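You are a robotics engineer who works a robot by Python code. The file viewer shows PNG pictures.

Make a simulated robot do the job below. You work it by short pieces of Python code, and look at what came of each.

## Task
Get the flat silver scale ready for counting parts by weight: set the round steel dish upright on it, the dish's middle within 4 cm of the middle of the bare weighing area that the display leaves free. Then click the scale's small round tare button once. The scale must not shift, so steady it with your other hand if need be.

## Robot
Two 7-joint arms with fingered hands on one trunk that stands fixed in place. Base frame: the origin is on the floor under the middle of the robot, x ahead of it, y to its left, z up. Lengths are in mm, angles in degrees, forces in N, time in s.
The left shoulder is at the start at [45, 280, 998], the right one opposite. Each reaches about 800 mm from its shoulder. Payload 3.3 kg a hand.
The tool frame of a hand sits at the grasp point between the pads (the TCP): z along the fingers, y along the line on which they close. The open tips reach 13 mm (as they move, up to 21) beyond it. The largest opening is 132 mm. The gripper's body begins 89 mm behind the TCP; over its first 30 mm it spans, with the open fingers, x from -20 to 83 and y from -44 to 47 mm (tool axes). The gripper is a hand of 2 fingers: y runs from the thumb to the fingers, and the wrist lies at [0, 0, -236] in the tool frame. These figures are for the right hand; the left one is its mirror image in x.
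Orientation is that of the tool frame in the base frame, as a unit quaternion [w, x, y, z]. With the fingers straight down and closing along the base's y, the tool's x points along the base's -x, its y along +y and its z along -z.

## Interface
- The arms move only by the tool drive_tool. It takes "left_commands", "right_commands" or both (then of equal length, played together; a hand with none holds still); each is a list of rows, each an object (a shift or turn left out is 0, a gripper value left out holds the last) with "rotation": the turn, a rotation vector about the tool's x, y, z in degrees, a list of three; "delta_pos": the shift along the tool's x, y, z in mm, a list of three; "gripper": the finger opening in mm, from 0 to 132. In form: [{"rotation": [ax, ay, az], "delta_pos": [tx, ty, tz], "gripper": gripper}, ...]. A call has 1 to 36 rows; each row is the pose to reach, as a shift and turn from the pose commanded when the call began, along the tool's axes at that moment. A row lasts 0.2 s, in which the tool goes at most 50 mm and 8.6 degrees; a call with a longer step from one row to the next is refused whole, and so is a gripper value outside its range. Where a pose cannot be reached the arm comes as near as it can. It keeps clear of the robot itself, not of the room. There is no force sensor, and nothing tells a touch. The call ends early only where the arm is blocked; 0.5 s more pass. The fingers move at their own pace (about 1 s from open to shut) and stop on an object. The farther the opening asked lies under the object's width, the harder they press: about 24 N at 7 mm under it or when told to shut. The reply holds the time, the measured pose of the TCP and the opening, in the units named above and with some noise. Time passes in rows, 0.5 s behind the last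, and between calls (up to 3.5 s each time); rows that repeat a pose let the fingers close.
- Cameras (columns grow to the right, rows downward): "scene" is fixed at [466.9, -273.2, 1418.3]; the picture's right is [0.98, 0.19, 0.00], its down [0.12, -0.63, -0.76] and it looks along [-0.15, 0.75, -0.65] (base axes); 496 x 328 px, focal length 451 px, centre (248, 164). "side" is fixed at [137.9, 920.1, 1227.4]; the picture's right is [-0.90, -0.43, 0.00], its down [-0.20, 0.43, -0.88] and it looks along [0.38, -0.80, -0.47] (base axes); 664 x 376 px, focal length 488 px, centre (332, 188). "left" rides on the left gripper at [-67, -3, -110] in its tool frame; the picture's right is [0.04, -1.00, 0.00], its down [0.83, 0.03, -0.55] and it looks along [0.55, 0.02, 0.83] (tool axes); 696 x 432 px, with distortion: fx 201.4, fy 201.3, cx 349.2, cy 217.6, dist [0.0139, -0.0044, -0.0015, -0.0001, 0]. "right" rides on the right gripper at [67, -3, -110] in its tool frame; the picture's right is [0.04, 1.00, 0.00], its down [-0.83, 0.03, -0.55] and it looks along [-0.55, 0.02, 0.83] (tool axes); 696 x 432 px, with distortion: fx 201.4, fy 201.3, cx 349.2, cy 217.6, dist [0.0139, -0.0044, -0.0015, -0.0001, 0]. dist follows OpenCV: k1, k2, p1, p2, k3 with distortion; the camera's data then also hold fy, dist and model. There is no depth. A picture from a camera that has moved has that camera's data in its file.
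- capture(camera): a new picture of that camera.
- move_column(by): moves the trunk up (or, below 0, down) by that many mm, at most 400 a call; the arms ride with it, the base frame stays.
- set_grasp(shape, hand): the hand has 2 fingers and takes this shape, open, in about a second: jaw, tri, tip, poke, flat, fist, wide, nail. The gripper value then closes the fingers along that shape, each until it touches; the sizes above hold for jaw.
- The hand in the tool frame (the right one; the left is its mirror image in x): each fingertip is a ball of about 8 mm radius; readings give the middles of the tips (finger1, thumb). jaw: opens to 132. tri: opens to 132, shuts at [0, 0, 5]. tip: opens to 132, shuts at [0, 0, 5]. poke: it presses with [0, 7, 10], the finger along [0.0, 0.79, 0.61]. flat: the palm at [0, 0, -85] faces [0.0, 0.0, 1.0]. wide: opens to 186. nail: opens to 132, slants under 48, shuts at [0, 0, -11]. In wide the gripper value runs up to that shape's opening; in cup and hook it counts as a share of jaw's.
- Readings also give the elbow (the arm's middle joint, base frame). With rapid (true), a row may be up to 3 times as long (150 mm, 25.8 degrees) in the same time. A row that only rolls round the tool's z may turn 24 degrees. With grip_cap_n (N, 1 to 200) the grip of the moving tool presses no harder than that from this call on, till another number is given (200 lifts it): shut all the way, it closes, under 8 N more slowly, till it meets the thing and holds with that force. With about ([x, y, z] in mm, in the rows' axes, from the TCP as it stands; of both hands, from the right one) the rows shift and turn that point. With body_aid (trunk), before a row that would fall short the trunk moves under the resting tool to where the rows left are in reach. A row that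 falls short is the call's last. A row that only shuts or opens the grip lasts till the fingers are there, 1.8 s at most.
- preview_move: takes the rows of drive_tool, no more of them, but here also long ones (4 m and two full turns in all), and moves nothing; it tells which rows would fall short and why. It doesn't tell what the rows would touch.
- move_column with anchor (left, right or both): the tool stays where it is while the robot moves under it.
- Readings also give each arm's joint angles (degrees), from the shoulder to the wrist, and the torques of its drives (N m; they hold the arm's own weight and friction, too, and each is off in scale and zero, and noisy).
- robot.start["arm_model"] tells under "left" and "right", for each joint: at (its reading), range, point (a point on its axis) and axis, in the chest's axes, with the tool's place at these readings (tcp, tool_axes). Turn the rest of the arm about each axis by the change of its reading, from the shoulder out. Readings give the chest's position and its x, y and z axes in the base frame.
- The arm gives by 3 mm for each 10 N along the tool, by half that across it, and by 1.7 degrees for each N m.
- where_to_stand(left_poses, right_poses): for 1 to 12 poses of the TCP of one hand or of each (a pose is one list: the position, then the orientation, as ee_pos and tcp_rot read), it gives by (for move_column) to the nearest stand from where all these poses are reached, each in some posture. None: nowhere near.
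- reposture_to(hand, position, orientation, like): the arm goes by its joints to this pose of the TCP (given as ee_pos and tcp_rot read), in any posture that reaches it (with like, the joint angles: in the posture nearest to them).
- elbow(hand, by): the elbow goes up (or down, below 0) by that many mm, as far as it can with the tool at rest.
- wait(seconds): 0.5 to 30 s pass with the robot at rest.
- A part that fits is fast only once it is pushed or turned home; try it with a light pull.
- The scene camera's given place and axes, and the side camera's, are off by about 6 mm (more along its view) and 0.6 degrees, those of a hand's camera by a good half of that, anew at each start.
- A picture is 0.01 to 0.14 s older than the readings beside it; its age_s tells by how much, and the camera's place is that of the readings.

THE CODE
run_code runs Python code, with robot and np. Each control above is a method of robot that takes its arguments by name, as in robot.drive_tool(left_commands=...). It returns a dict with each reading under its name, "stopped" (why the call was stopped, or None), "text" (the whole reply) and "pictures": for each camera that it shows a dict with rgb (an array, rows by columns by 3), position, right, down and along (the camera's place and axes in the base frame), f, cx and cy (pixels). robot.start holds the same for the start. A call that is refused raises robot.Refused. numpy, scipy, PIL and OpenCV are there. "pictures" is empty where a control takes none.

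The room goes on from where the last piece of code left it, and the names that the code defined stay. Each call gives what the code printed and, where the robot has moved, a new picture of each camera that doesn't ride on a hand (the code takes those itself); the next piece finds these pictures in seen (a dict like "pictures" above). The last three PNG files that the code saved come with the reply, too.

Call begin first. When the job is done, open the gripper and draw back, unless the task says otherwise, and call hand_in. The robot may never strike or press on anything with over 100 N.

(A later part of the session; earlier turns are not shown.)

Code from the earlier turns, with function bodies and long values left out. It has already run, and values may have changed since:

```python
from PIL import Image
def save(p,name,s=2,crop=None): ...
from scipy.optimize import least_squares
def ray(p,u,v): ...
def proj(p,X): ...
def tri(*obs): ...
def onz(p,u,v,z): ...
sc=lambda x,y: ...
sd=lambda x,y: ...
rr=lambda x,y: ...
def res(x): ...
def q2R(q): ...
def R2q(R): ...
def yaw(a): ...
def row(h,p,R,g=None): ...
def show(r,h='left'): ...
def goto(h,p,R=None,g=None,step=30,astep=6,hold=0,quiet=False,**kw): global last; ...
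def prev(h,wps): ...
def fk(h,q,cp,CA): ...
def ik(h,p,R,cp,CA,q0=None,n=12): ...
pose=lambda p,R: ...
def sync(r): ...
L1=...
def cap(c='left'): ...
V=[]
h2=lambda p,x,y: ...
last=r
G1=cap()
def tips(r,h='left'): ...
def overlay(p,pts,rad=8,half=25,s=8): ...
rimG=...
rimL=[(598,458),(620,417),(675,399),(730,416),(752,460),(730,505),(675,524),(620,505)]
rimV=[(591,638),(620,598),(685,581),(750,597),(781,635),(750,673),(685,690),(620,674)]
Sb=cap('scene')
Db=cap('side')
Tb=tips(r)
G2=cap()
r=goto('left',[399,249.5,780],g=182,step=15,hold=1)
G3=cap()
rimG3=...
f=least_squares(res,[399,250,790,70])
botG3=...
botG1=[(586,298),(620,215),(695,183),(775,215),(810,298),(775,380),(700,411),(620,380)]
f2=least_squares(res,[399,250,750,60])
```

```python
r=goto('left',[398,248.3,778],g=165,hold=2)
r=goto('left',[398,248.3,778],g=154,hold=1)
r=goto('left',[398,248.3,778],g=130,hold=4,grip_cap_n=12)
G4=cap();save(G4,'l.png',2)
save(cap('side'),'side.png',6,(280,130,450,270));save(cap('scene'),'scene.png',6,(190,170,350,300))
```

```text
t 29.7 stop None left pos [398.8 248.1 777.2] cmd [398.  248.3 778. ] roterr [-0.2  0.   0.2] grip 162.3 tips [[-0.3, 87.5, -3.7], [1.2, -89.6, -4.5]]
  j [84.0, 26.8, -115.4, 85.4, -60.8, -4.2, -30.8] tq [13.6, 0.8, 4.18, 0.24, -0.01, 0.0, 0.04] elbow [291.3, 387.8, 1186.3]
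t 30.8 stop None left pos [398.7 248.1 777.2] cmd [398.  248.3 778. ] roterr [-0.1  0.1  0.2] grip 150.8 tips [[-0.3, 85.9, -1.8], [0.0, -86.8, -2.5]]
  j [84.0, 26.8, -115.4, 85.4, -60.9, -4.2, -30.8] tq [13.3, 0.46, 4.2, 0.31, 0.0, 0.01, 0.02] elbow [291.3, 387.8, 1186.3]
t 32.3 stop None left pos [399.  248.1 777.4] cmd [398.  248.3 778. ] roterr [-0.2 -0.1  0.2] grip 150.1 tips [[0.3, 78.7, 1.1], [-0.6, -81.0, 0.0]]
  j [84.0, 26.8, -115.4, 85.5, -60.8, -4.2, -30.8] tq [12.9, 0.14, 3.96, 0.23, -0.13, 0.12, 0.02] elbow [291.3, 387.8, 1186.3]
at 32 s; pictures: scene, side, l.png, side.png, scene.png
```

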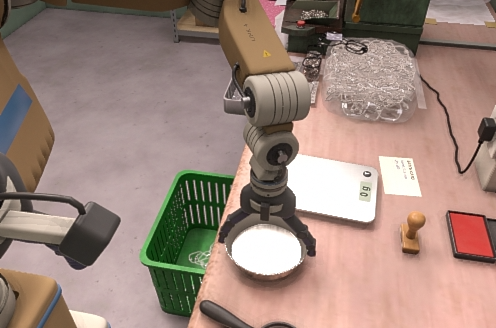

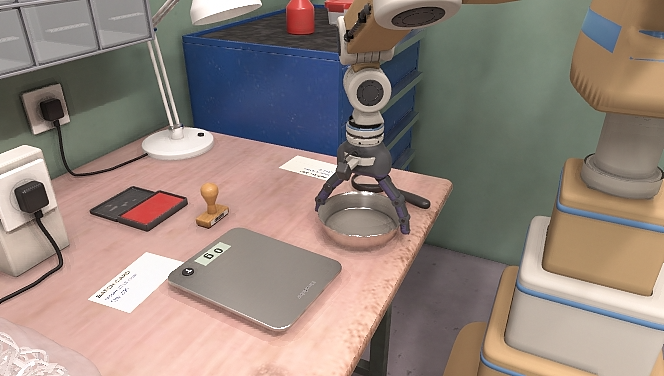

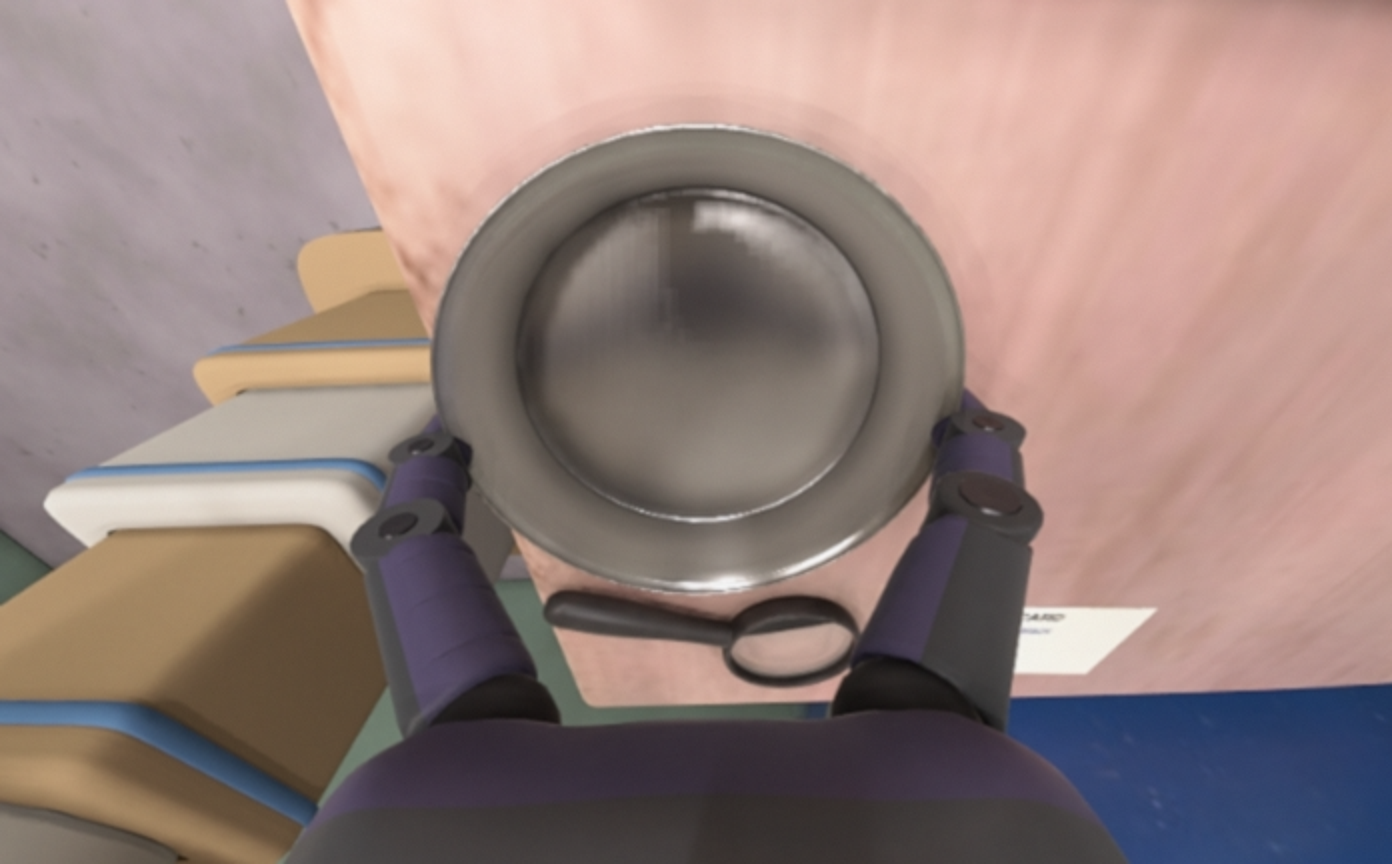

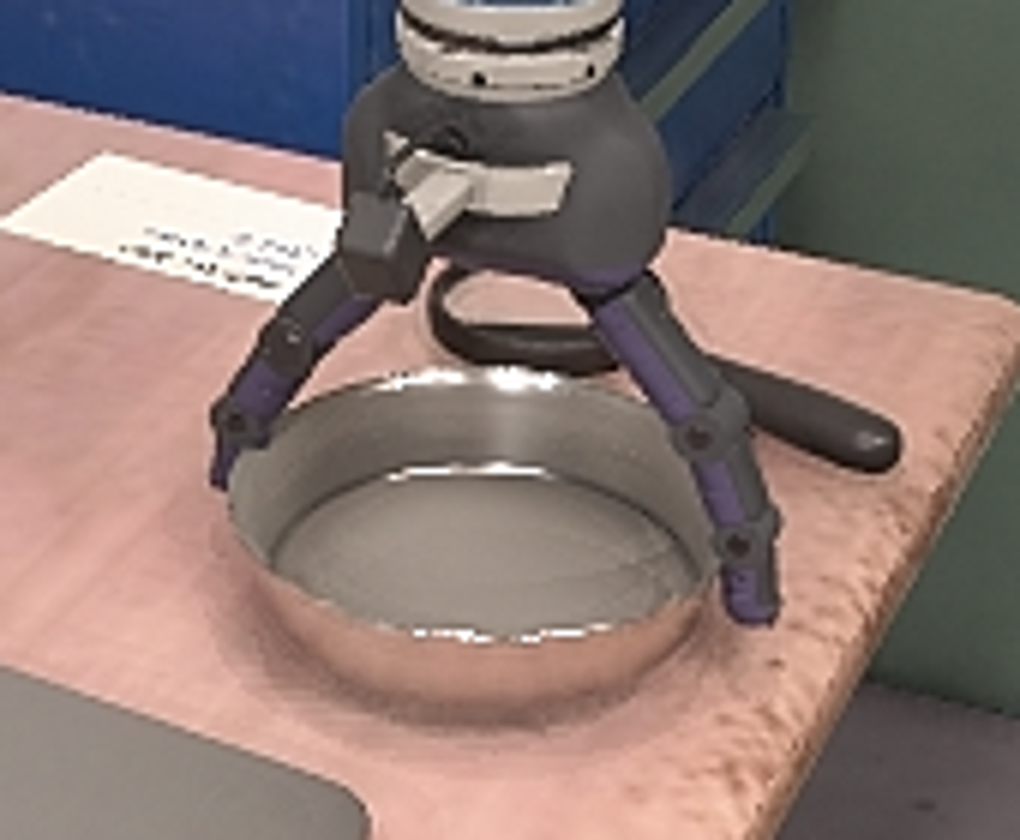

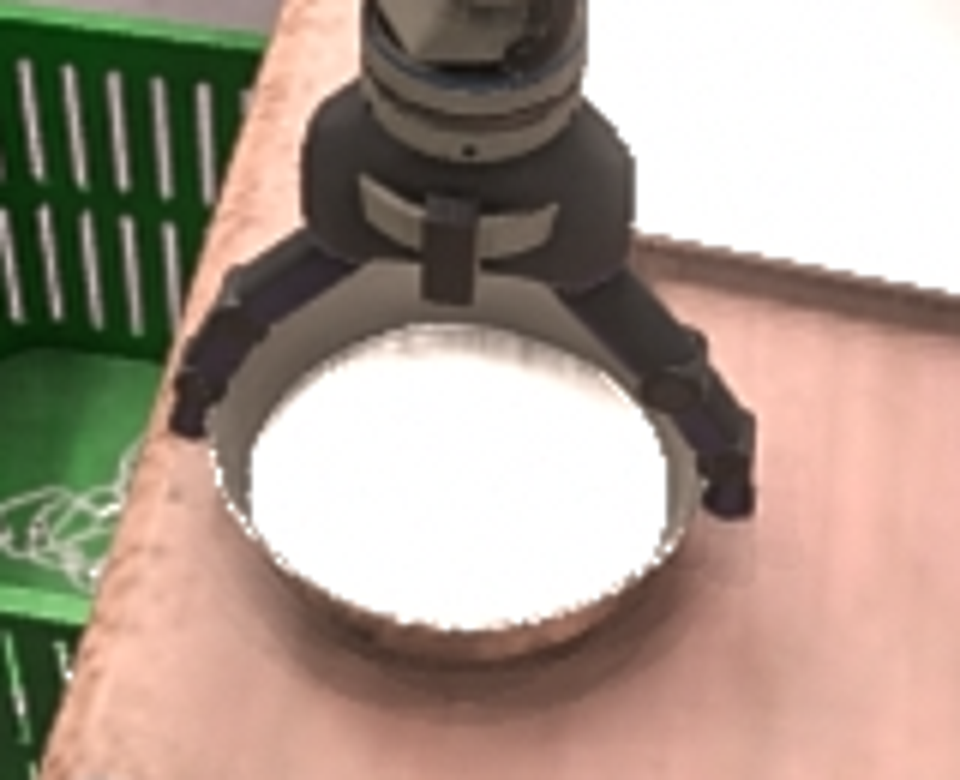

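```python
r=goto('left',[398,248.3,793],step=4,hold=1)
G5=cap();save(G5,'l.png',2)
save(cap('side'),'side.png',6,(280,130,450,270));save(cap('scene'),'scene.png',6,(190,170,350,300))
```

```text
t 33.4 stop None left pos [398.2 248.4 792.7] cmd [398.  248.3 793. ] roterr [-0.1  0.1  0.2] grip 149.5 tips [[0.3, 78.7, 1.1], [-0.6, -81.0, 0.0]]
  j [85.9, 27.8, -114.5, 88.1, -62.8, -3.8, -29.4] tq [14.25, -0.04, 5.04, -0.22, -0.06, 0.08, 0.04] elbow [293.1, 394.8, 1193.0]
at 33 s; pictures: scene, side, l.png, side.png, scene.png
```

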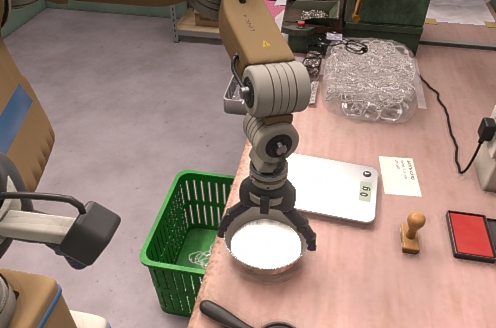

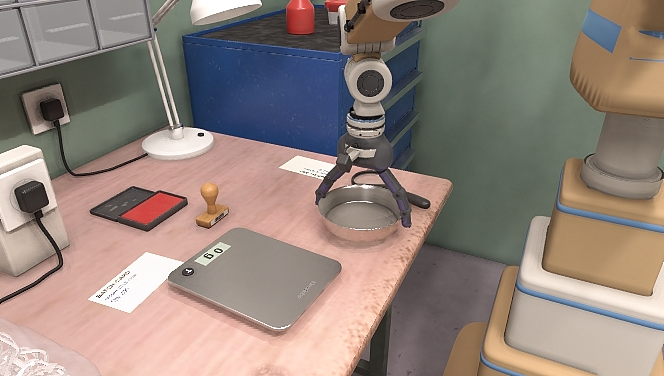

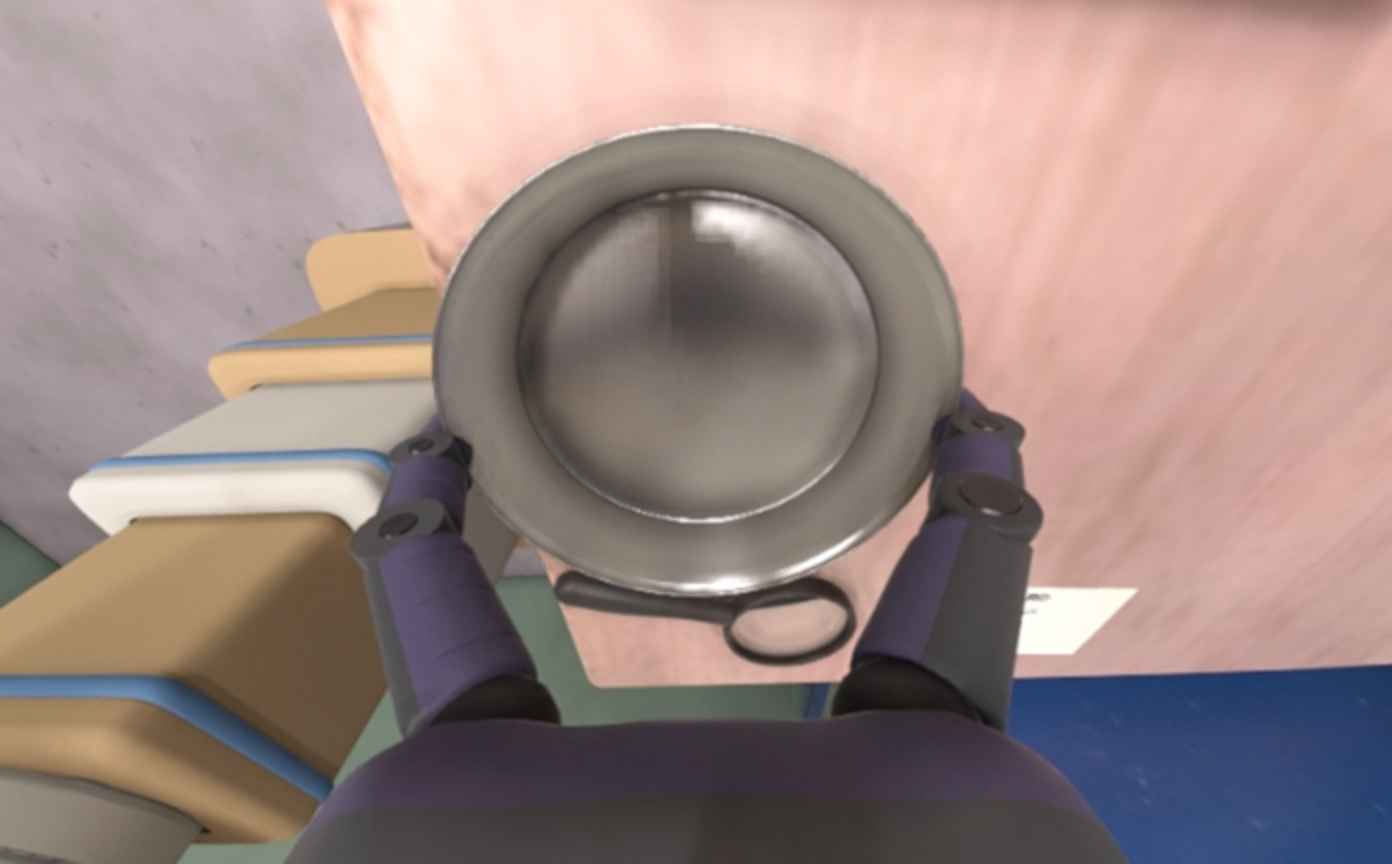

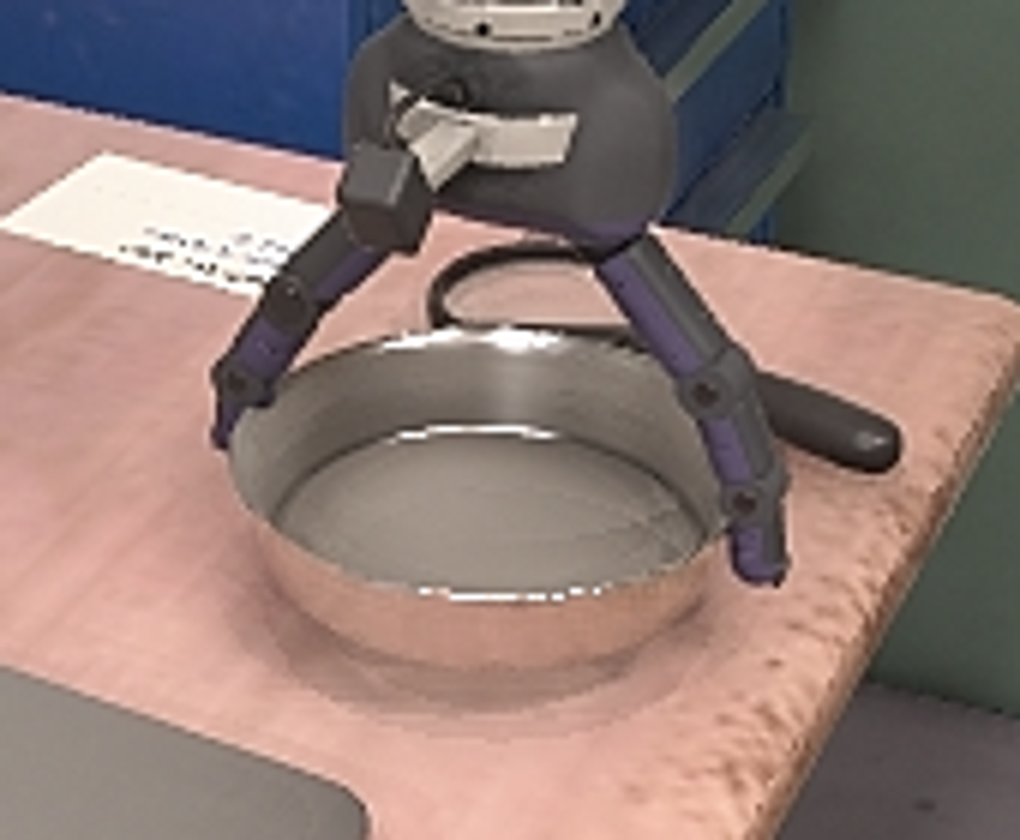

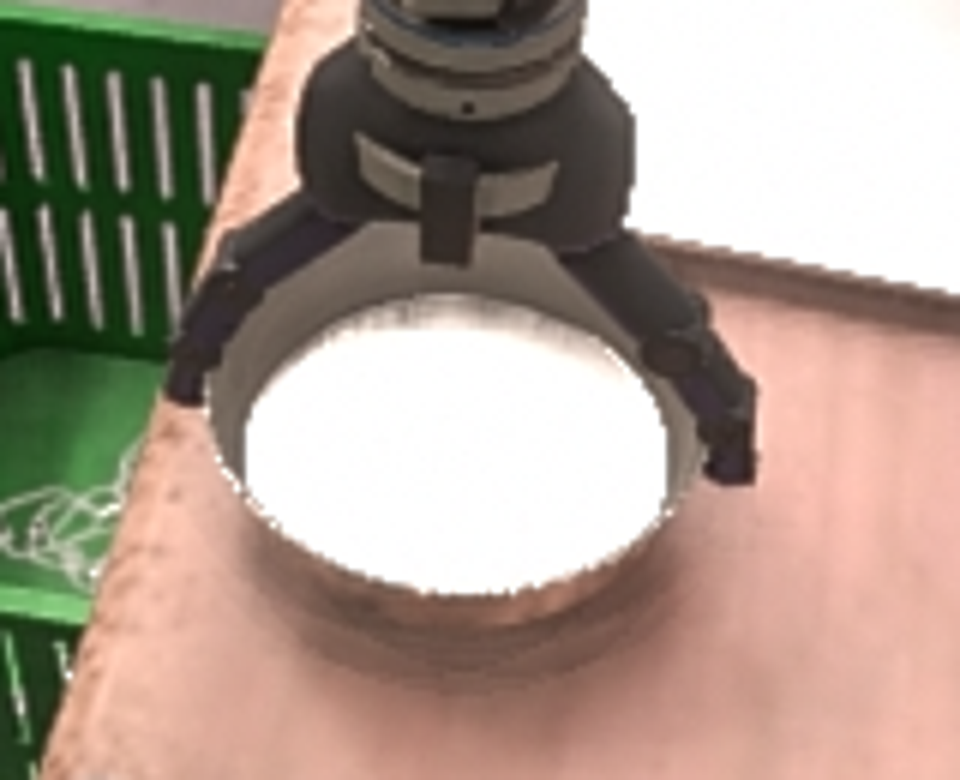

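```python
prev('left',[([398,248.3,828],yaw(90)),([468,441,828],yaw(90)),([468,441,795],yaw(90))])
r=goto('left',[398,248.3,828],step=10)
r=goto('left',[468,441,828],step=12,hold=1)
G6=cap();save(G6,'l.png',2)
save(cap('side'),'side.png',4,(140,150,460,350));save(cap('scene'),'scene.png',5,(220,110,420,260))
```

```text
every row is in reach
left fingertips at the last pose, as now bent (base frame): [[389.0, 441.0, 794.0], [549.0, 441.0, 795.0]]
t 34.6 stop None left pos [398.4 248.6 829.2] cmd [398.  248.3 828. ] roterr [-0.2 -0.1  0.2] grip 149.5 tips [[0.3, 78.7, 1.1], [-0.6, -81.0, 0.0]]
  j [90.2, 29.2, -113.6, 92.5, -65.9, -1.8, -26.7] tq [14.97, -0.29, 5.14, -0.13, -0.08, 0.05, -0.01] elbow [288.2, 400.2, 1218.7]
t 39.2 stop None left pos [466.7 441.3 827.2] cmd [468. 441. 828.] roterr [-0.2  0.   0.2] grip 149.9 tips [[0.3, 78.7, 1.1], [-0.6, -81.0, 0.0]]
  j [90.5, 36.2, -123.7, 54.0, -60.9, 18.9, -67.0] tq [15.78, 0.82, 3.42, -1.71, 0.02, -0.03, 0.08] elbow [272.7, 432.4, 1217.4]
at 39 s; pictures: scene, side, l.png, side.png, scene.png
```

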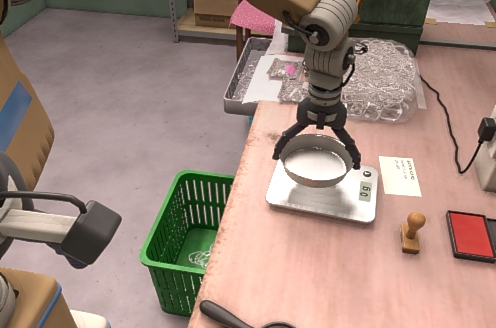

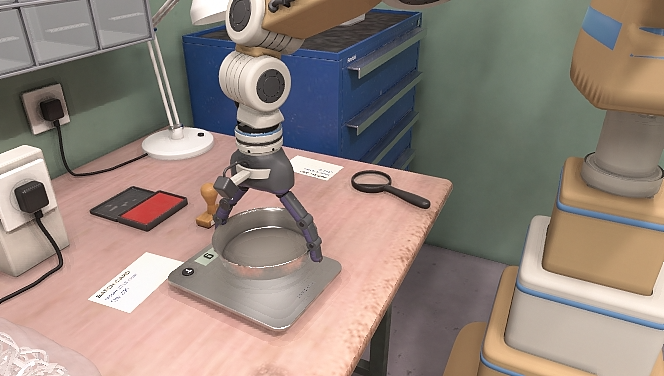

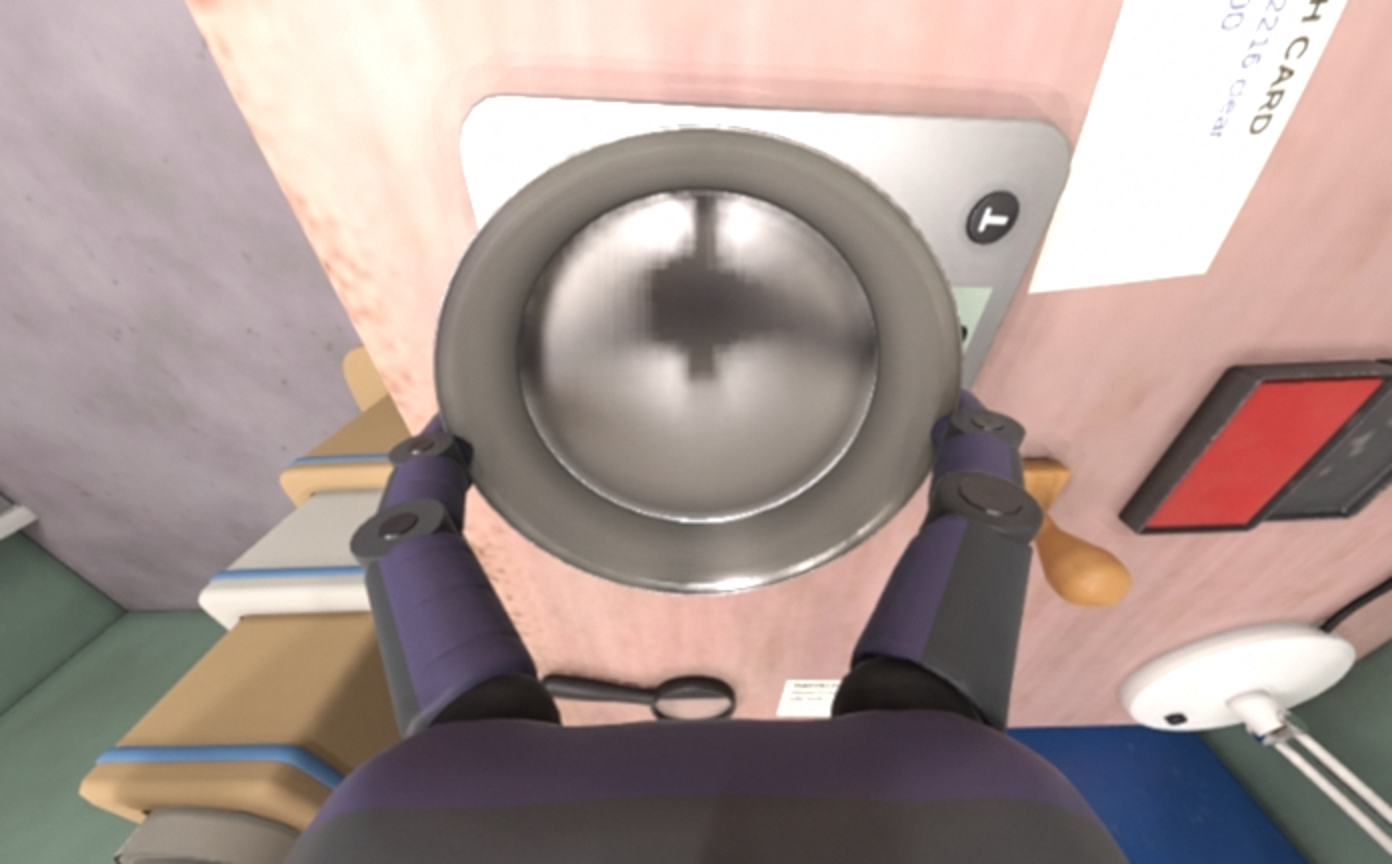

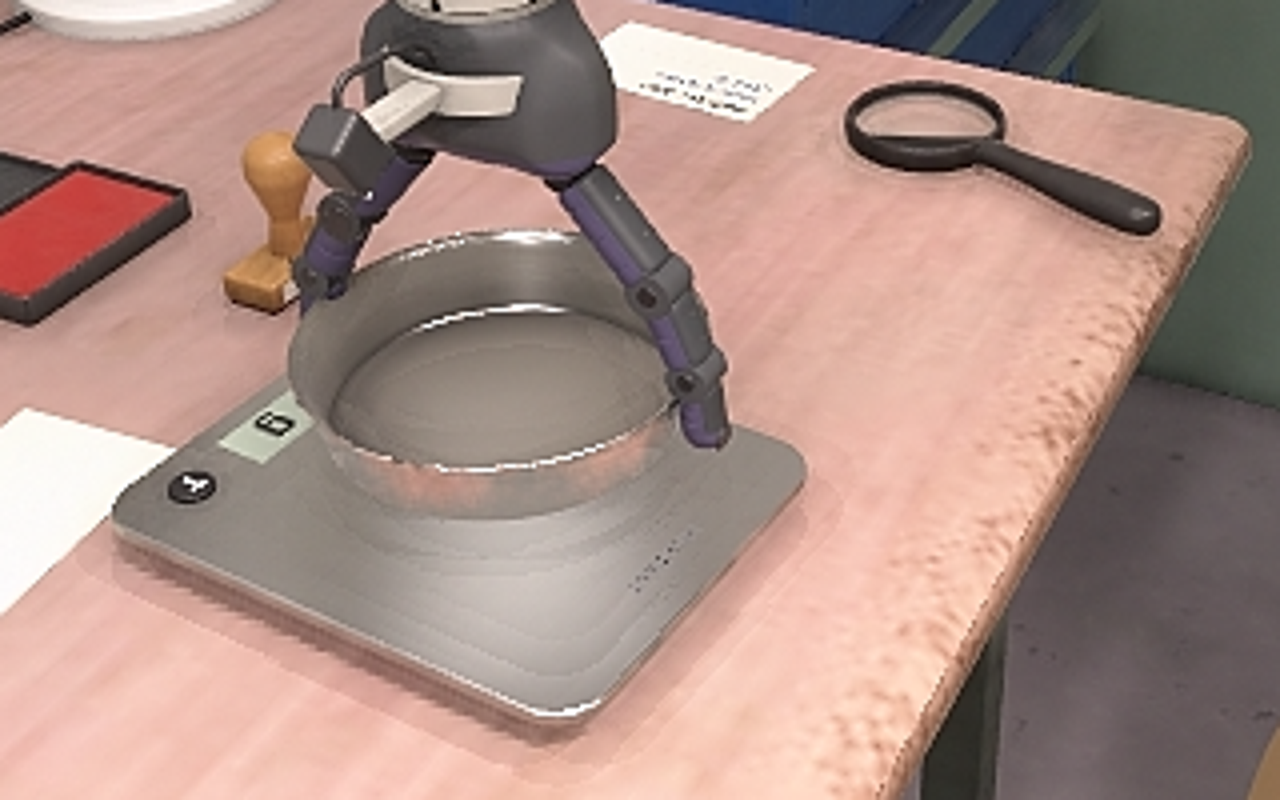

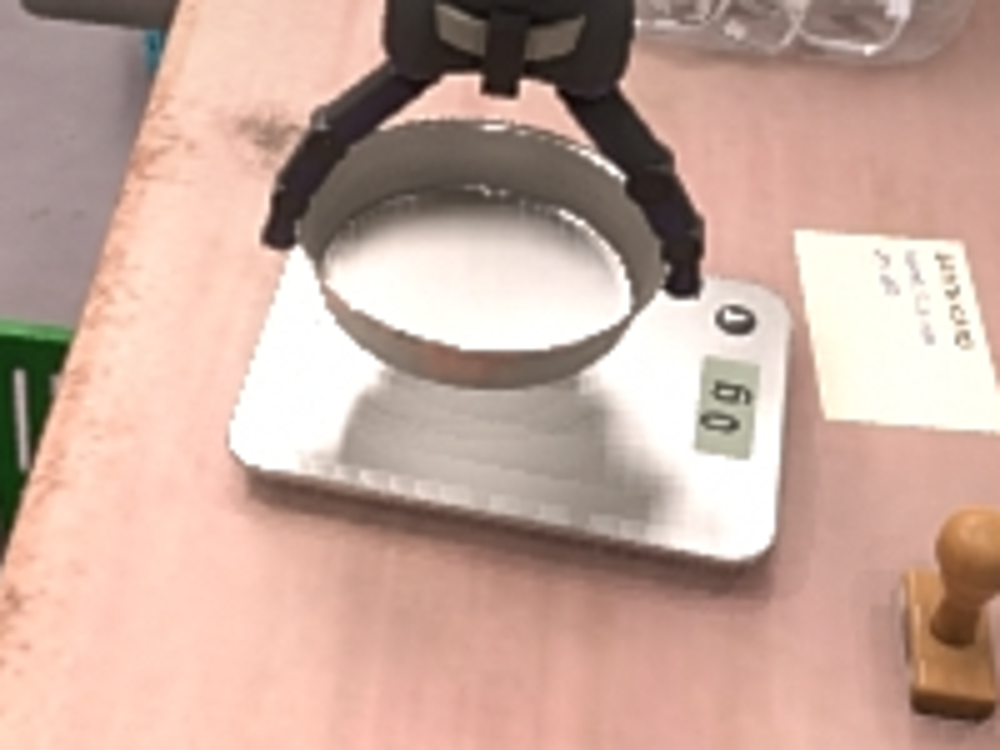

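```python
def crop(p,box,s):
    im=Image.fromarray(np.array(p['rgb']).astype(np.uint8)).crop(box);return np.array(im.resize((im.width*s,im.height*s),Image.BICUBIC))
r=goto('left',[469,440,804],step=6,hold=1)
ims=[]
for z in (804,801,799):
    r=goto('left',[469,440,z],step=2,hold=1)
    ims.append(np.hstack([crop(cap('scene'),(265,140,395,230),4),crop(cap('side'),(165,220,345,310),4)]))
Image.fromarray(np.vstack(ims)).save('o.png')
G7=cap();save(G7,'l.png',2)
```

```text
t 40.6 stop None left pos [470.5 439.1 805. ] cmd [469. 440. 804.] roterr [-0.2  0.   0.2] grip 149.2 tips [[0.0, 79.9, 1.0], [0.0, -80.7, 0.3]]
  j [86.8, 33.9, -124.2, 49.4, -58.2, 20.0, -67.5] tq [15.46, 0.66, 2.9, -1.83, -0.05, -0.03, 0.04] elbow [275.4, 424.8, 1200.7]
t 41.1 stop None left pos [470.3 439.2 805. ] cmd [469. 440. 804.] roterr [-0.2  0.   0.2] grip 149.2 tips [[0.0, 79.9, 1.0], [0.0, -80.7, 0.3]]
  j [86.8, 34.0, -124.2, 49.4, -58.2, 19.9, -67.5] tq [15.6, 1.11, 2.93, -1.94, -0.01, 0.0, 0.04] elbow [275.4, 424.8, 1200.7]
t 41.8 stop None left pos [469.  440.6 801.3] cmd [469. 440. 801.] roterr [-0.2  0.   0.2] grip 149.2 tips [[0.0, 79.9, 1.0], [0.0, -80.7, 0.3]]
  j [86.2, 33.8, -124.3, 49.0, -57.8, 20.0, -67.6] tq [15.62, 0.63, 2.9, -1.91, 0.04, 0.0, 0.04] elbow [275.1, 424.4, 1197.1]
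t 42.6 stop None left pos [469.1 440.7 799. ] cmd [469. 440. 799.] roterr [-0.2  0.   0.2] grip 149.2 tips [[0.0, 79.9, 1.0], [0.0, -80.7, 0.3]]
  j [85.9, 33.7, -124.3, 48.7, -57.5, 20.0, -67.6] tq [15.51, 1.22, 2.9, -1.76, 0.07, 0.04, 0.02] elbow [274.4, 423.5, 1193.9]
at 43 s; pictures: scene, side, o.png, l.png
```

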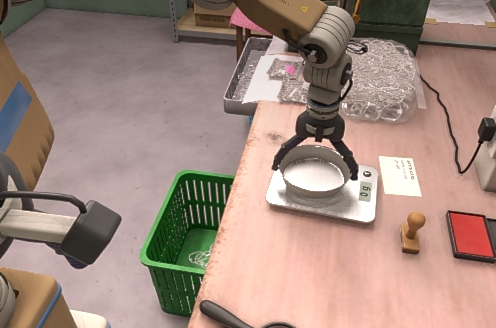

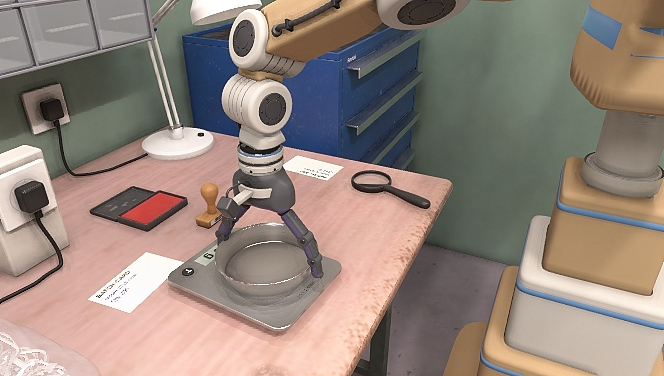

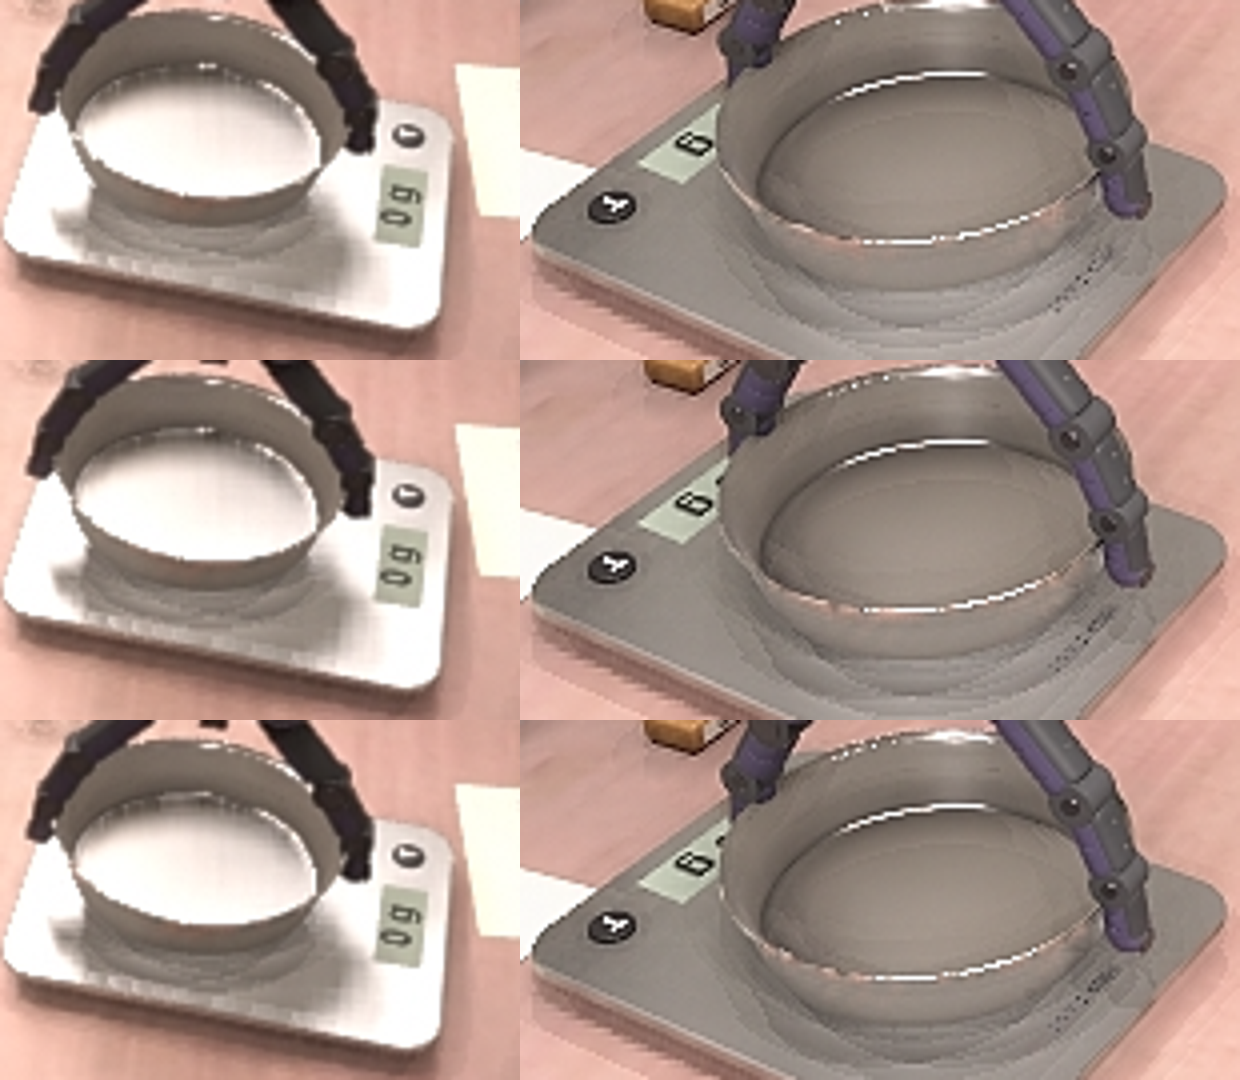

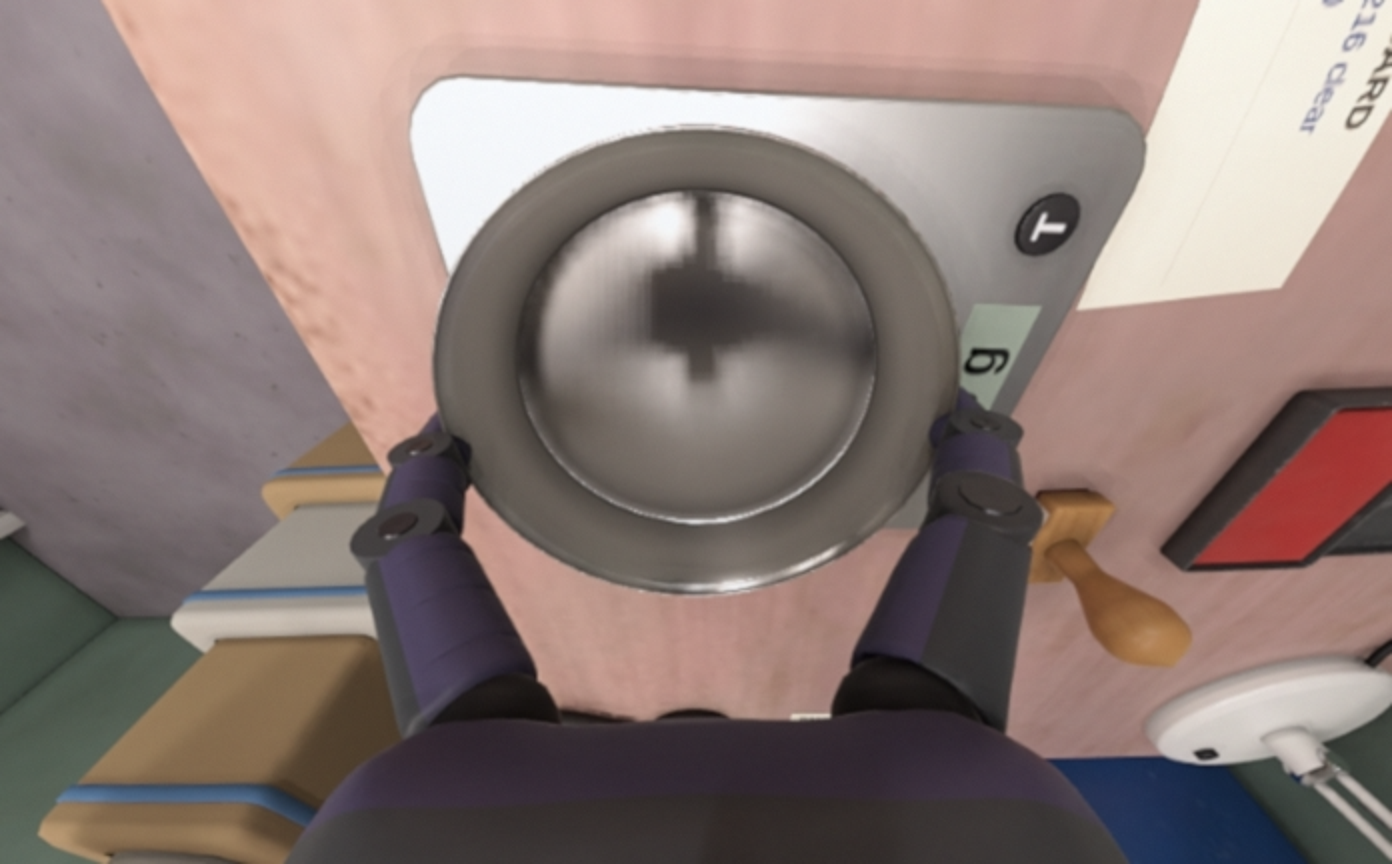

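```python
ims=[]
tq0=last['left_joint torques'][0]
for z in (797.5,796,794.5):
    r=goto('left',[469,440,z],step=2,hold=1)
    ims.append(np.hstack([crop(cap('scene'),(265,140,395,230),4),crop(cap('side'),(165,220,345,310),4)]))
    if r['left_joint torques'][0]<tq0-1.2:break
Image.fromarray(np.vstack(ims)).save('o.png')
G8=cap();save(G8,'l.png',2)
```

```text
t 43.4 stop None left pos [468.5 440.  797.5] cmd [469.  440.  797.5] roterr [-0.2  0.   0.2] grip 149.2 tips [[0.0, 79.9, 1.0], [0.0, -80.7, 0.3]]
  j [85.6, 33.6, -124.3, 48.5, -57.3, 20.0, -67.6] tq [15.64, 0.25, 3.04, -1.59, -0.06, -0.06, 0.09] elbow [278.4, 421.8, 1193.6]
t 44.0 stop None left pos [468.9 439.1 795.9] cmd [469. 440. 796.] roterr [-0.2 -0.1  0.2] grip 149.2 tips [[0.0, 79.9, 1.0], [0.0, -80.7, 0.3]]
  j [85.4, 33.4, -124.3, 48.1, -57.1, 20.1, -67.6] tq [14.57, 1.24, 2.39, -2.24, 0.05, -0.11, 0.05] elbow [279.2, 422.1, 1193.8]
t 44.4 stop None left pos [469.1 439.  795.6] cmd [469.  440.  794.5] roterr [-0.2 -0.2  0.2] grip 149.6 tips [[0.0, 79.9, 1.0], [0.0, -80.7, 0.3]]
  j [85.2, 33.3, -124.3, 47.9, -57.0, 20.1, -67.6] tq [13.49, 0.1, 2.21, -1.81, 0.1, 0.11, 0.0] elbow [278.7, 420.4, 1191.0]
at 44 s; pictures: scene, side, o.png, l.png
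```

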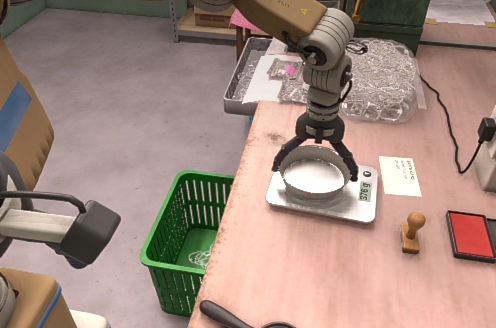

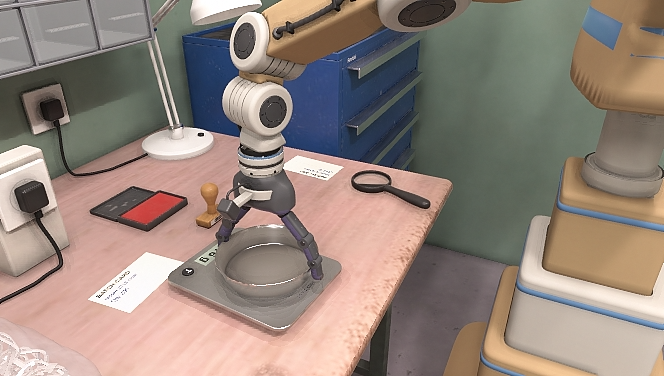

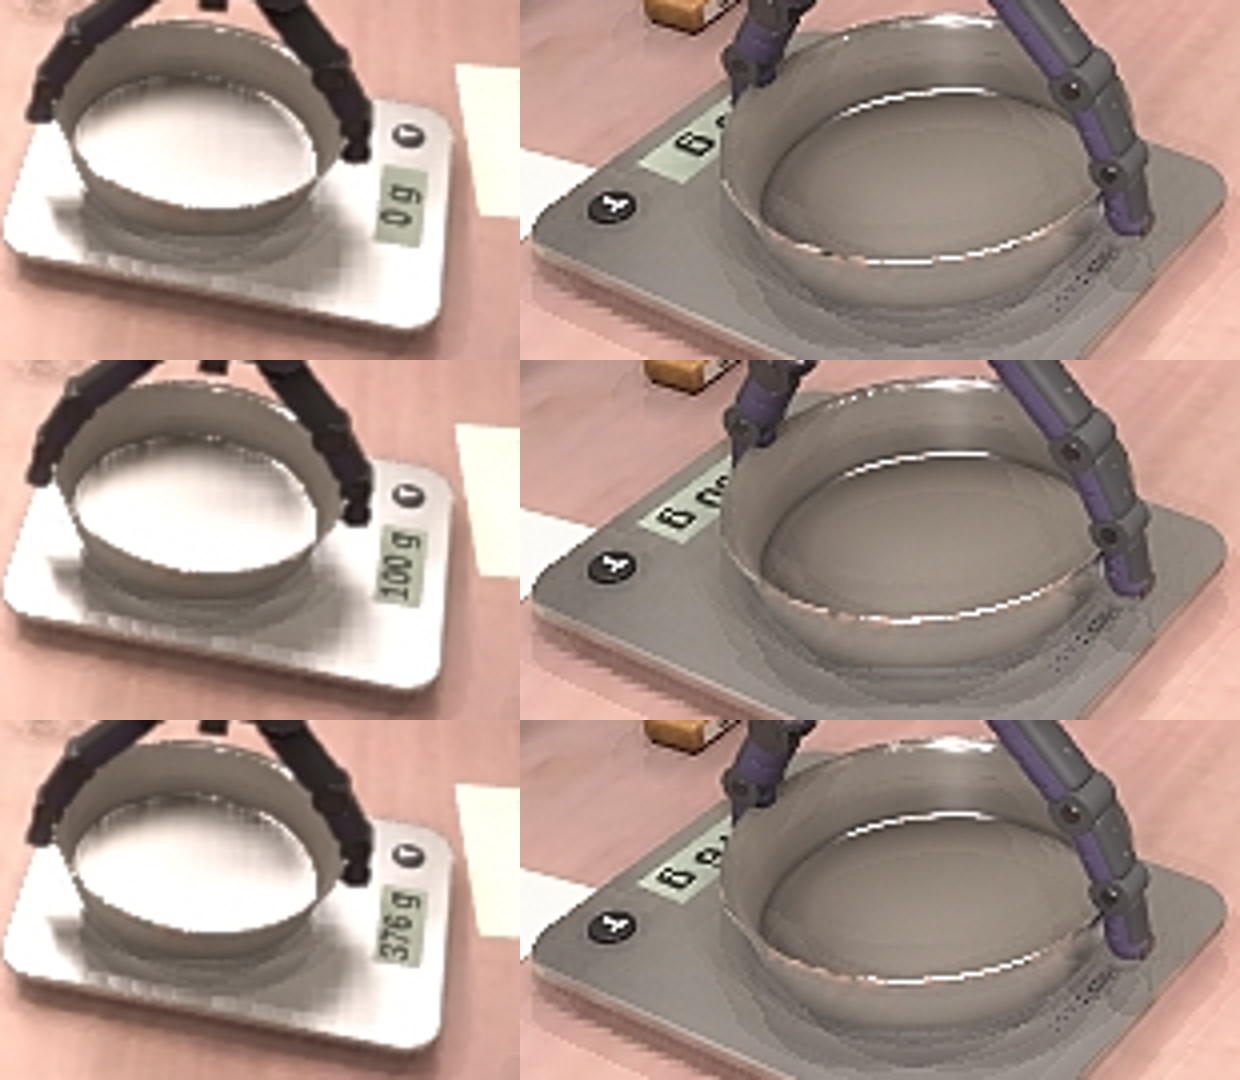

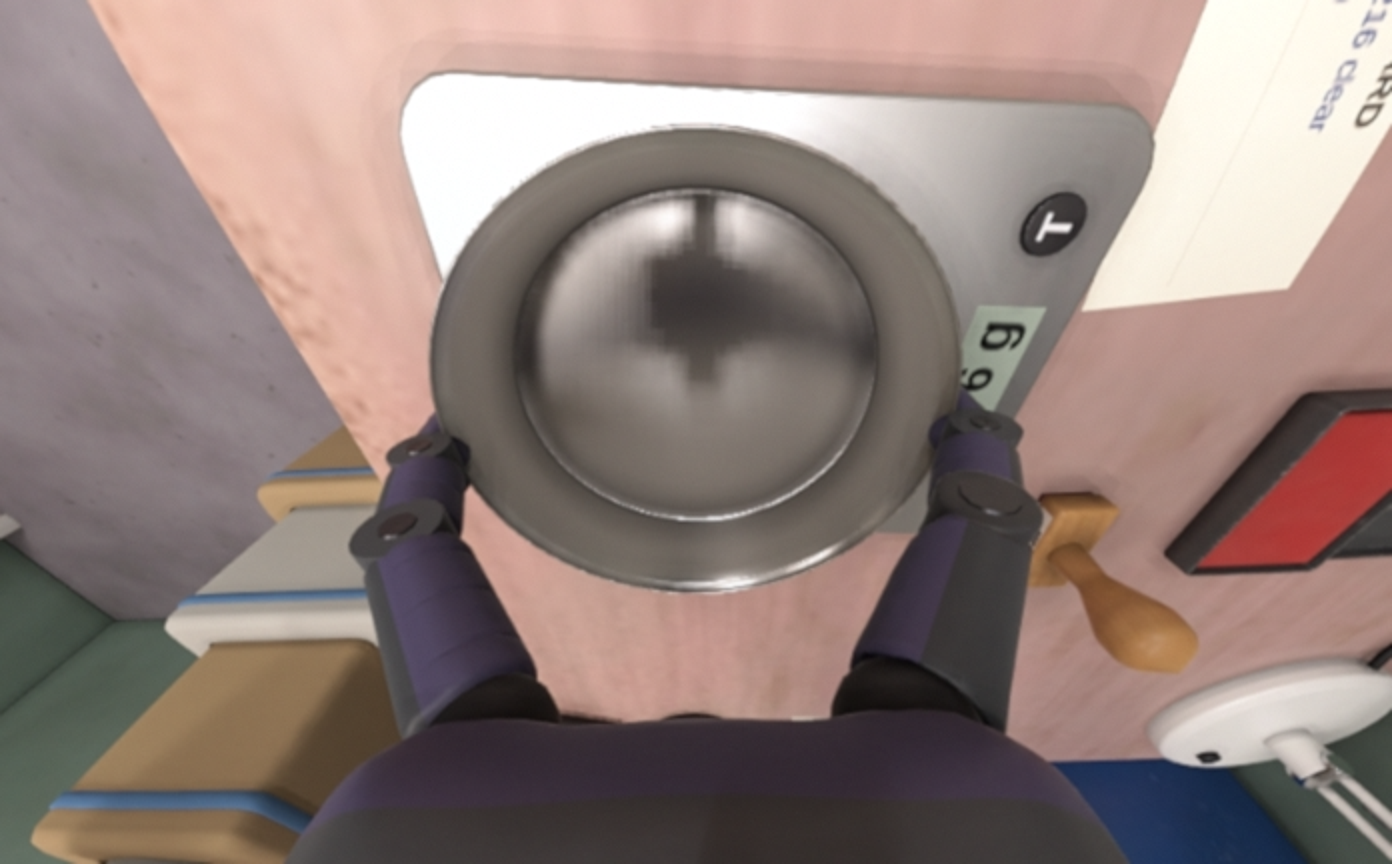

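```python
r=goto('left',[469,440,795.5],hold=1)
r=goto('left',[469,440,795.5],g=160,hold=2)
r=goto('left',[469,440,795.5],g=178,hold=2)
r=goto('left',[469,440,880],step=15,hold=2)
G9=cap();save(G9,'l.png',2)
S1=cap('scene');D1=cap('side')
Image.fromarray(np.hstack([crop(S1,(255,135,395,235),5),crop(D1,(160,225,350,345),5)[:500]])).save('o.png')
```

```text
t 44.9 stop None left pos [469.1 438.9 795.8] cmd [469.  440.  795.5] roterr [-0.2 -0.1  0.2] grip 149.7 tips [[0.0, 79.9, 1.0], [0.0, -80.7, 0.3]]
  j [85.3, 33.3, -124.3, 48.0, -57.1, 20.2, -67.6] tq [14.95, 0.99, 3.14, -1.48, 0.1, -0.05, 0.07] elbow [278.8, 421.0, 1194.0]
t 46.3 stop None left pos [469.6 439.7 795.5] cmd [469.  440.  795.5] roterr [-0.2  0.   0.2] grip 161.2 tips [[-0.6, 87.8, -2.8], [0.0, -87.7, -4.4]]
  j [85.2, 33.1, -124.5, 47.6, -57.1, 20.4, -67.7] tq [14.37, 0.78, 2.62, -1.74, 0.01, 0.0, 0.06] elbow [277.9, 421.5, 1194.8]
t 47.3 stop None left pos [469.6 439.7 795.5] cmd [469.  440.  795.5] roterr [-0.2  0.   0.2] grip 178.1 tips [[0.2, 96.8, -8.5], [-0.2, -96.7, -12.0]]
  j [85.2, 33.1, -124.5, 47.6, -57.1, 20.4, -67.7] tq [14.47, 0.92, 2.56, -1.78, -0.01, 0.03, 0.02] elbow [277.9, 421.5, 1194.8]
t 49.0 stop None left pos [468.4 441.3 880.5] cmd [469. 440. 880.] roterr [-0.2 -0.2  0.2] grip 178.2 tips [[0.2, 96.8, -8.5], [-0.2, -96.7, -12.0]]
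  j [97.8, 38.5, -122.5, 58.8, -67.7, 18.9, -67.2] tq [13.67, -1.11, 3.22, -1.68, -0.05, 0.1, 0.01] elbow [263.2, 442.9, 1247.0]
at 49 s; pictures: scene, side, l.png, o.png
```

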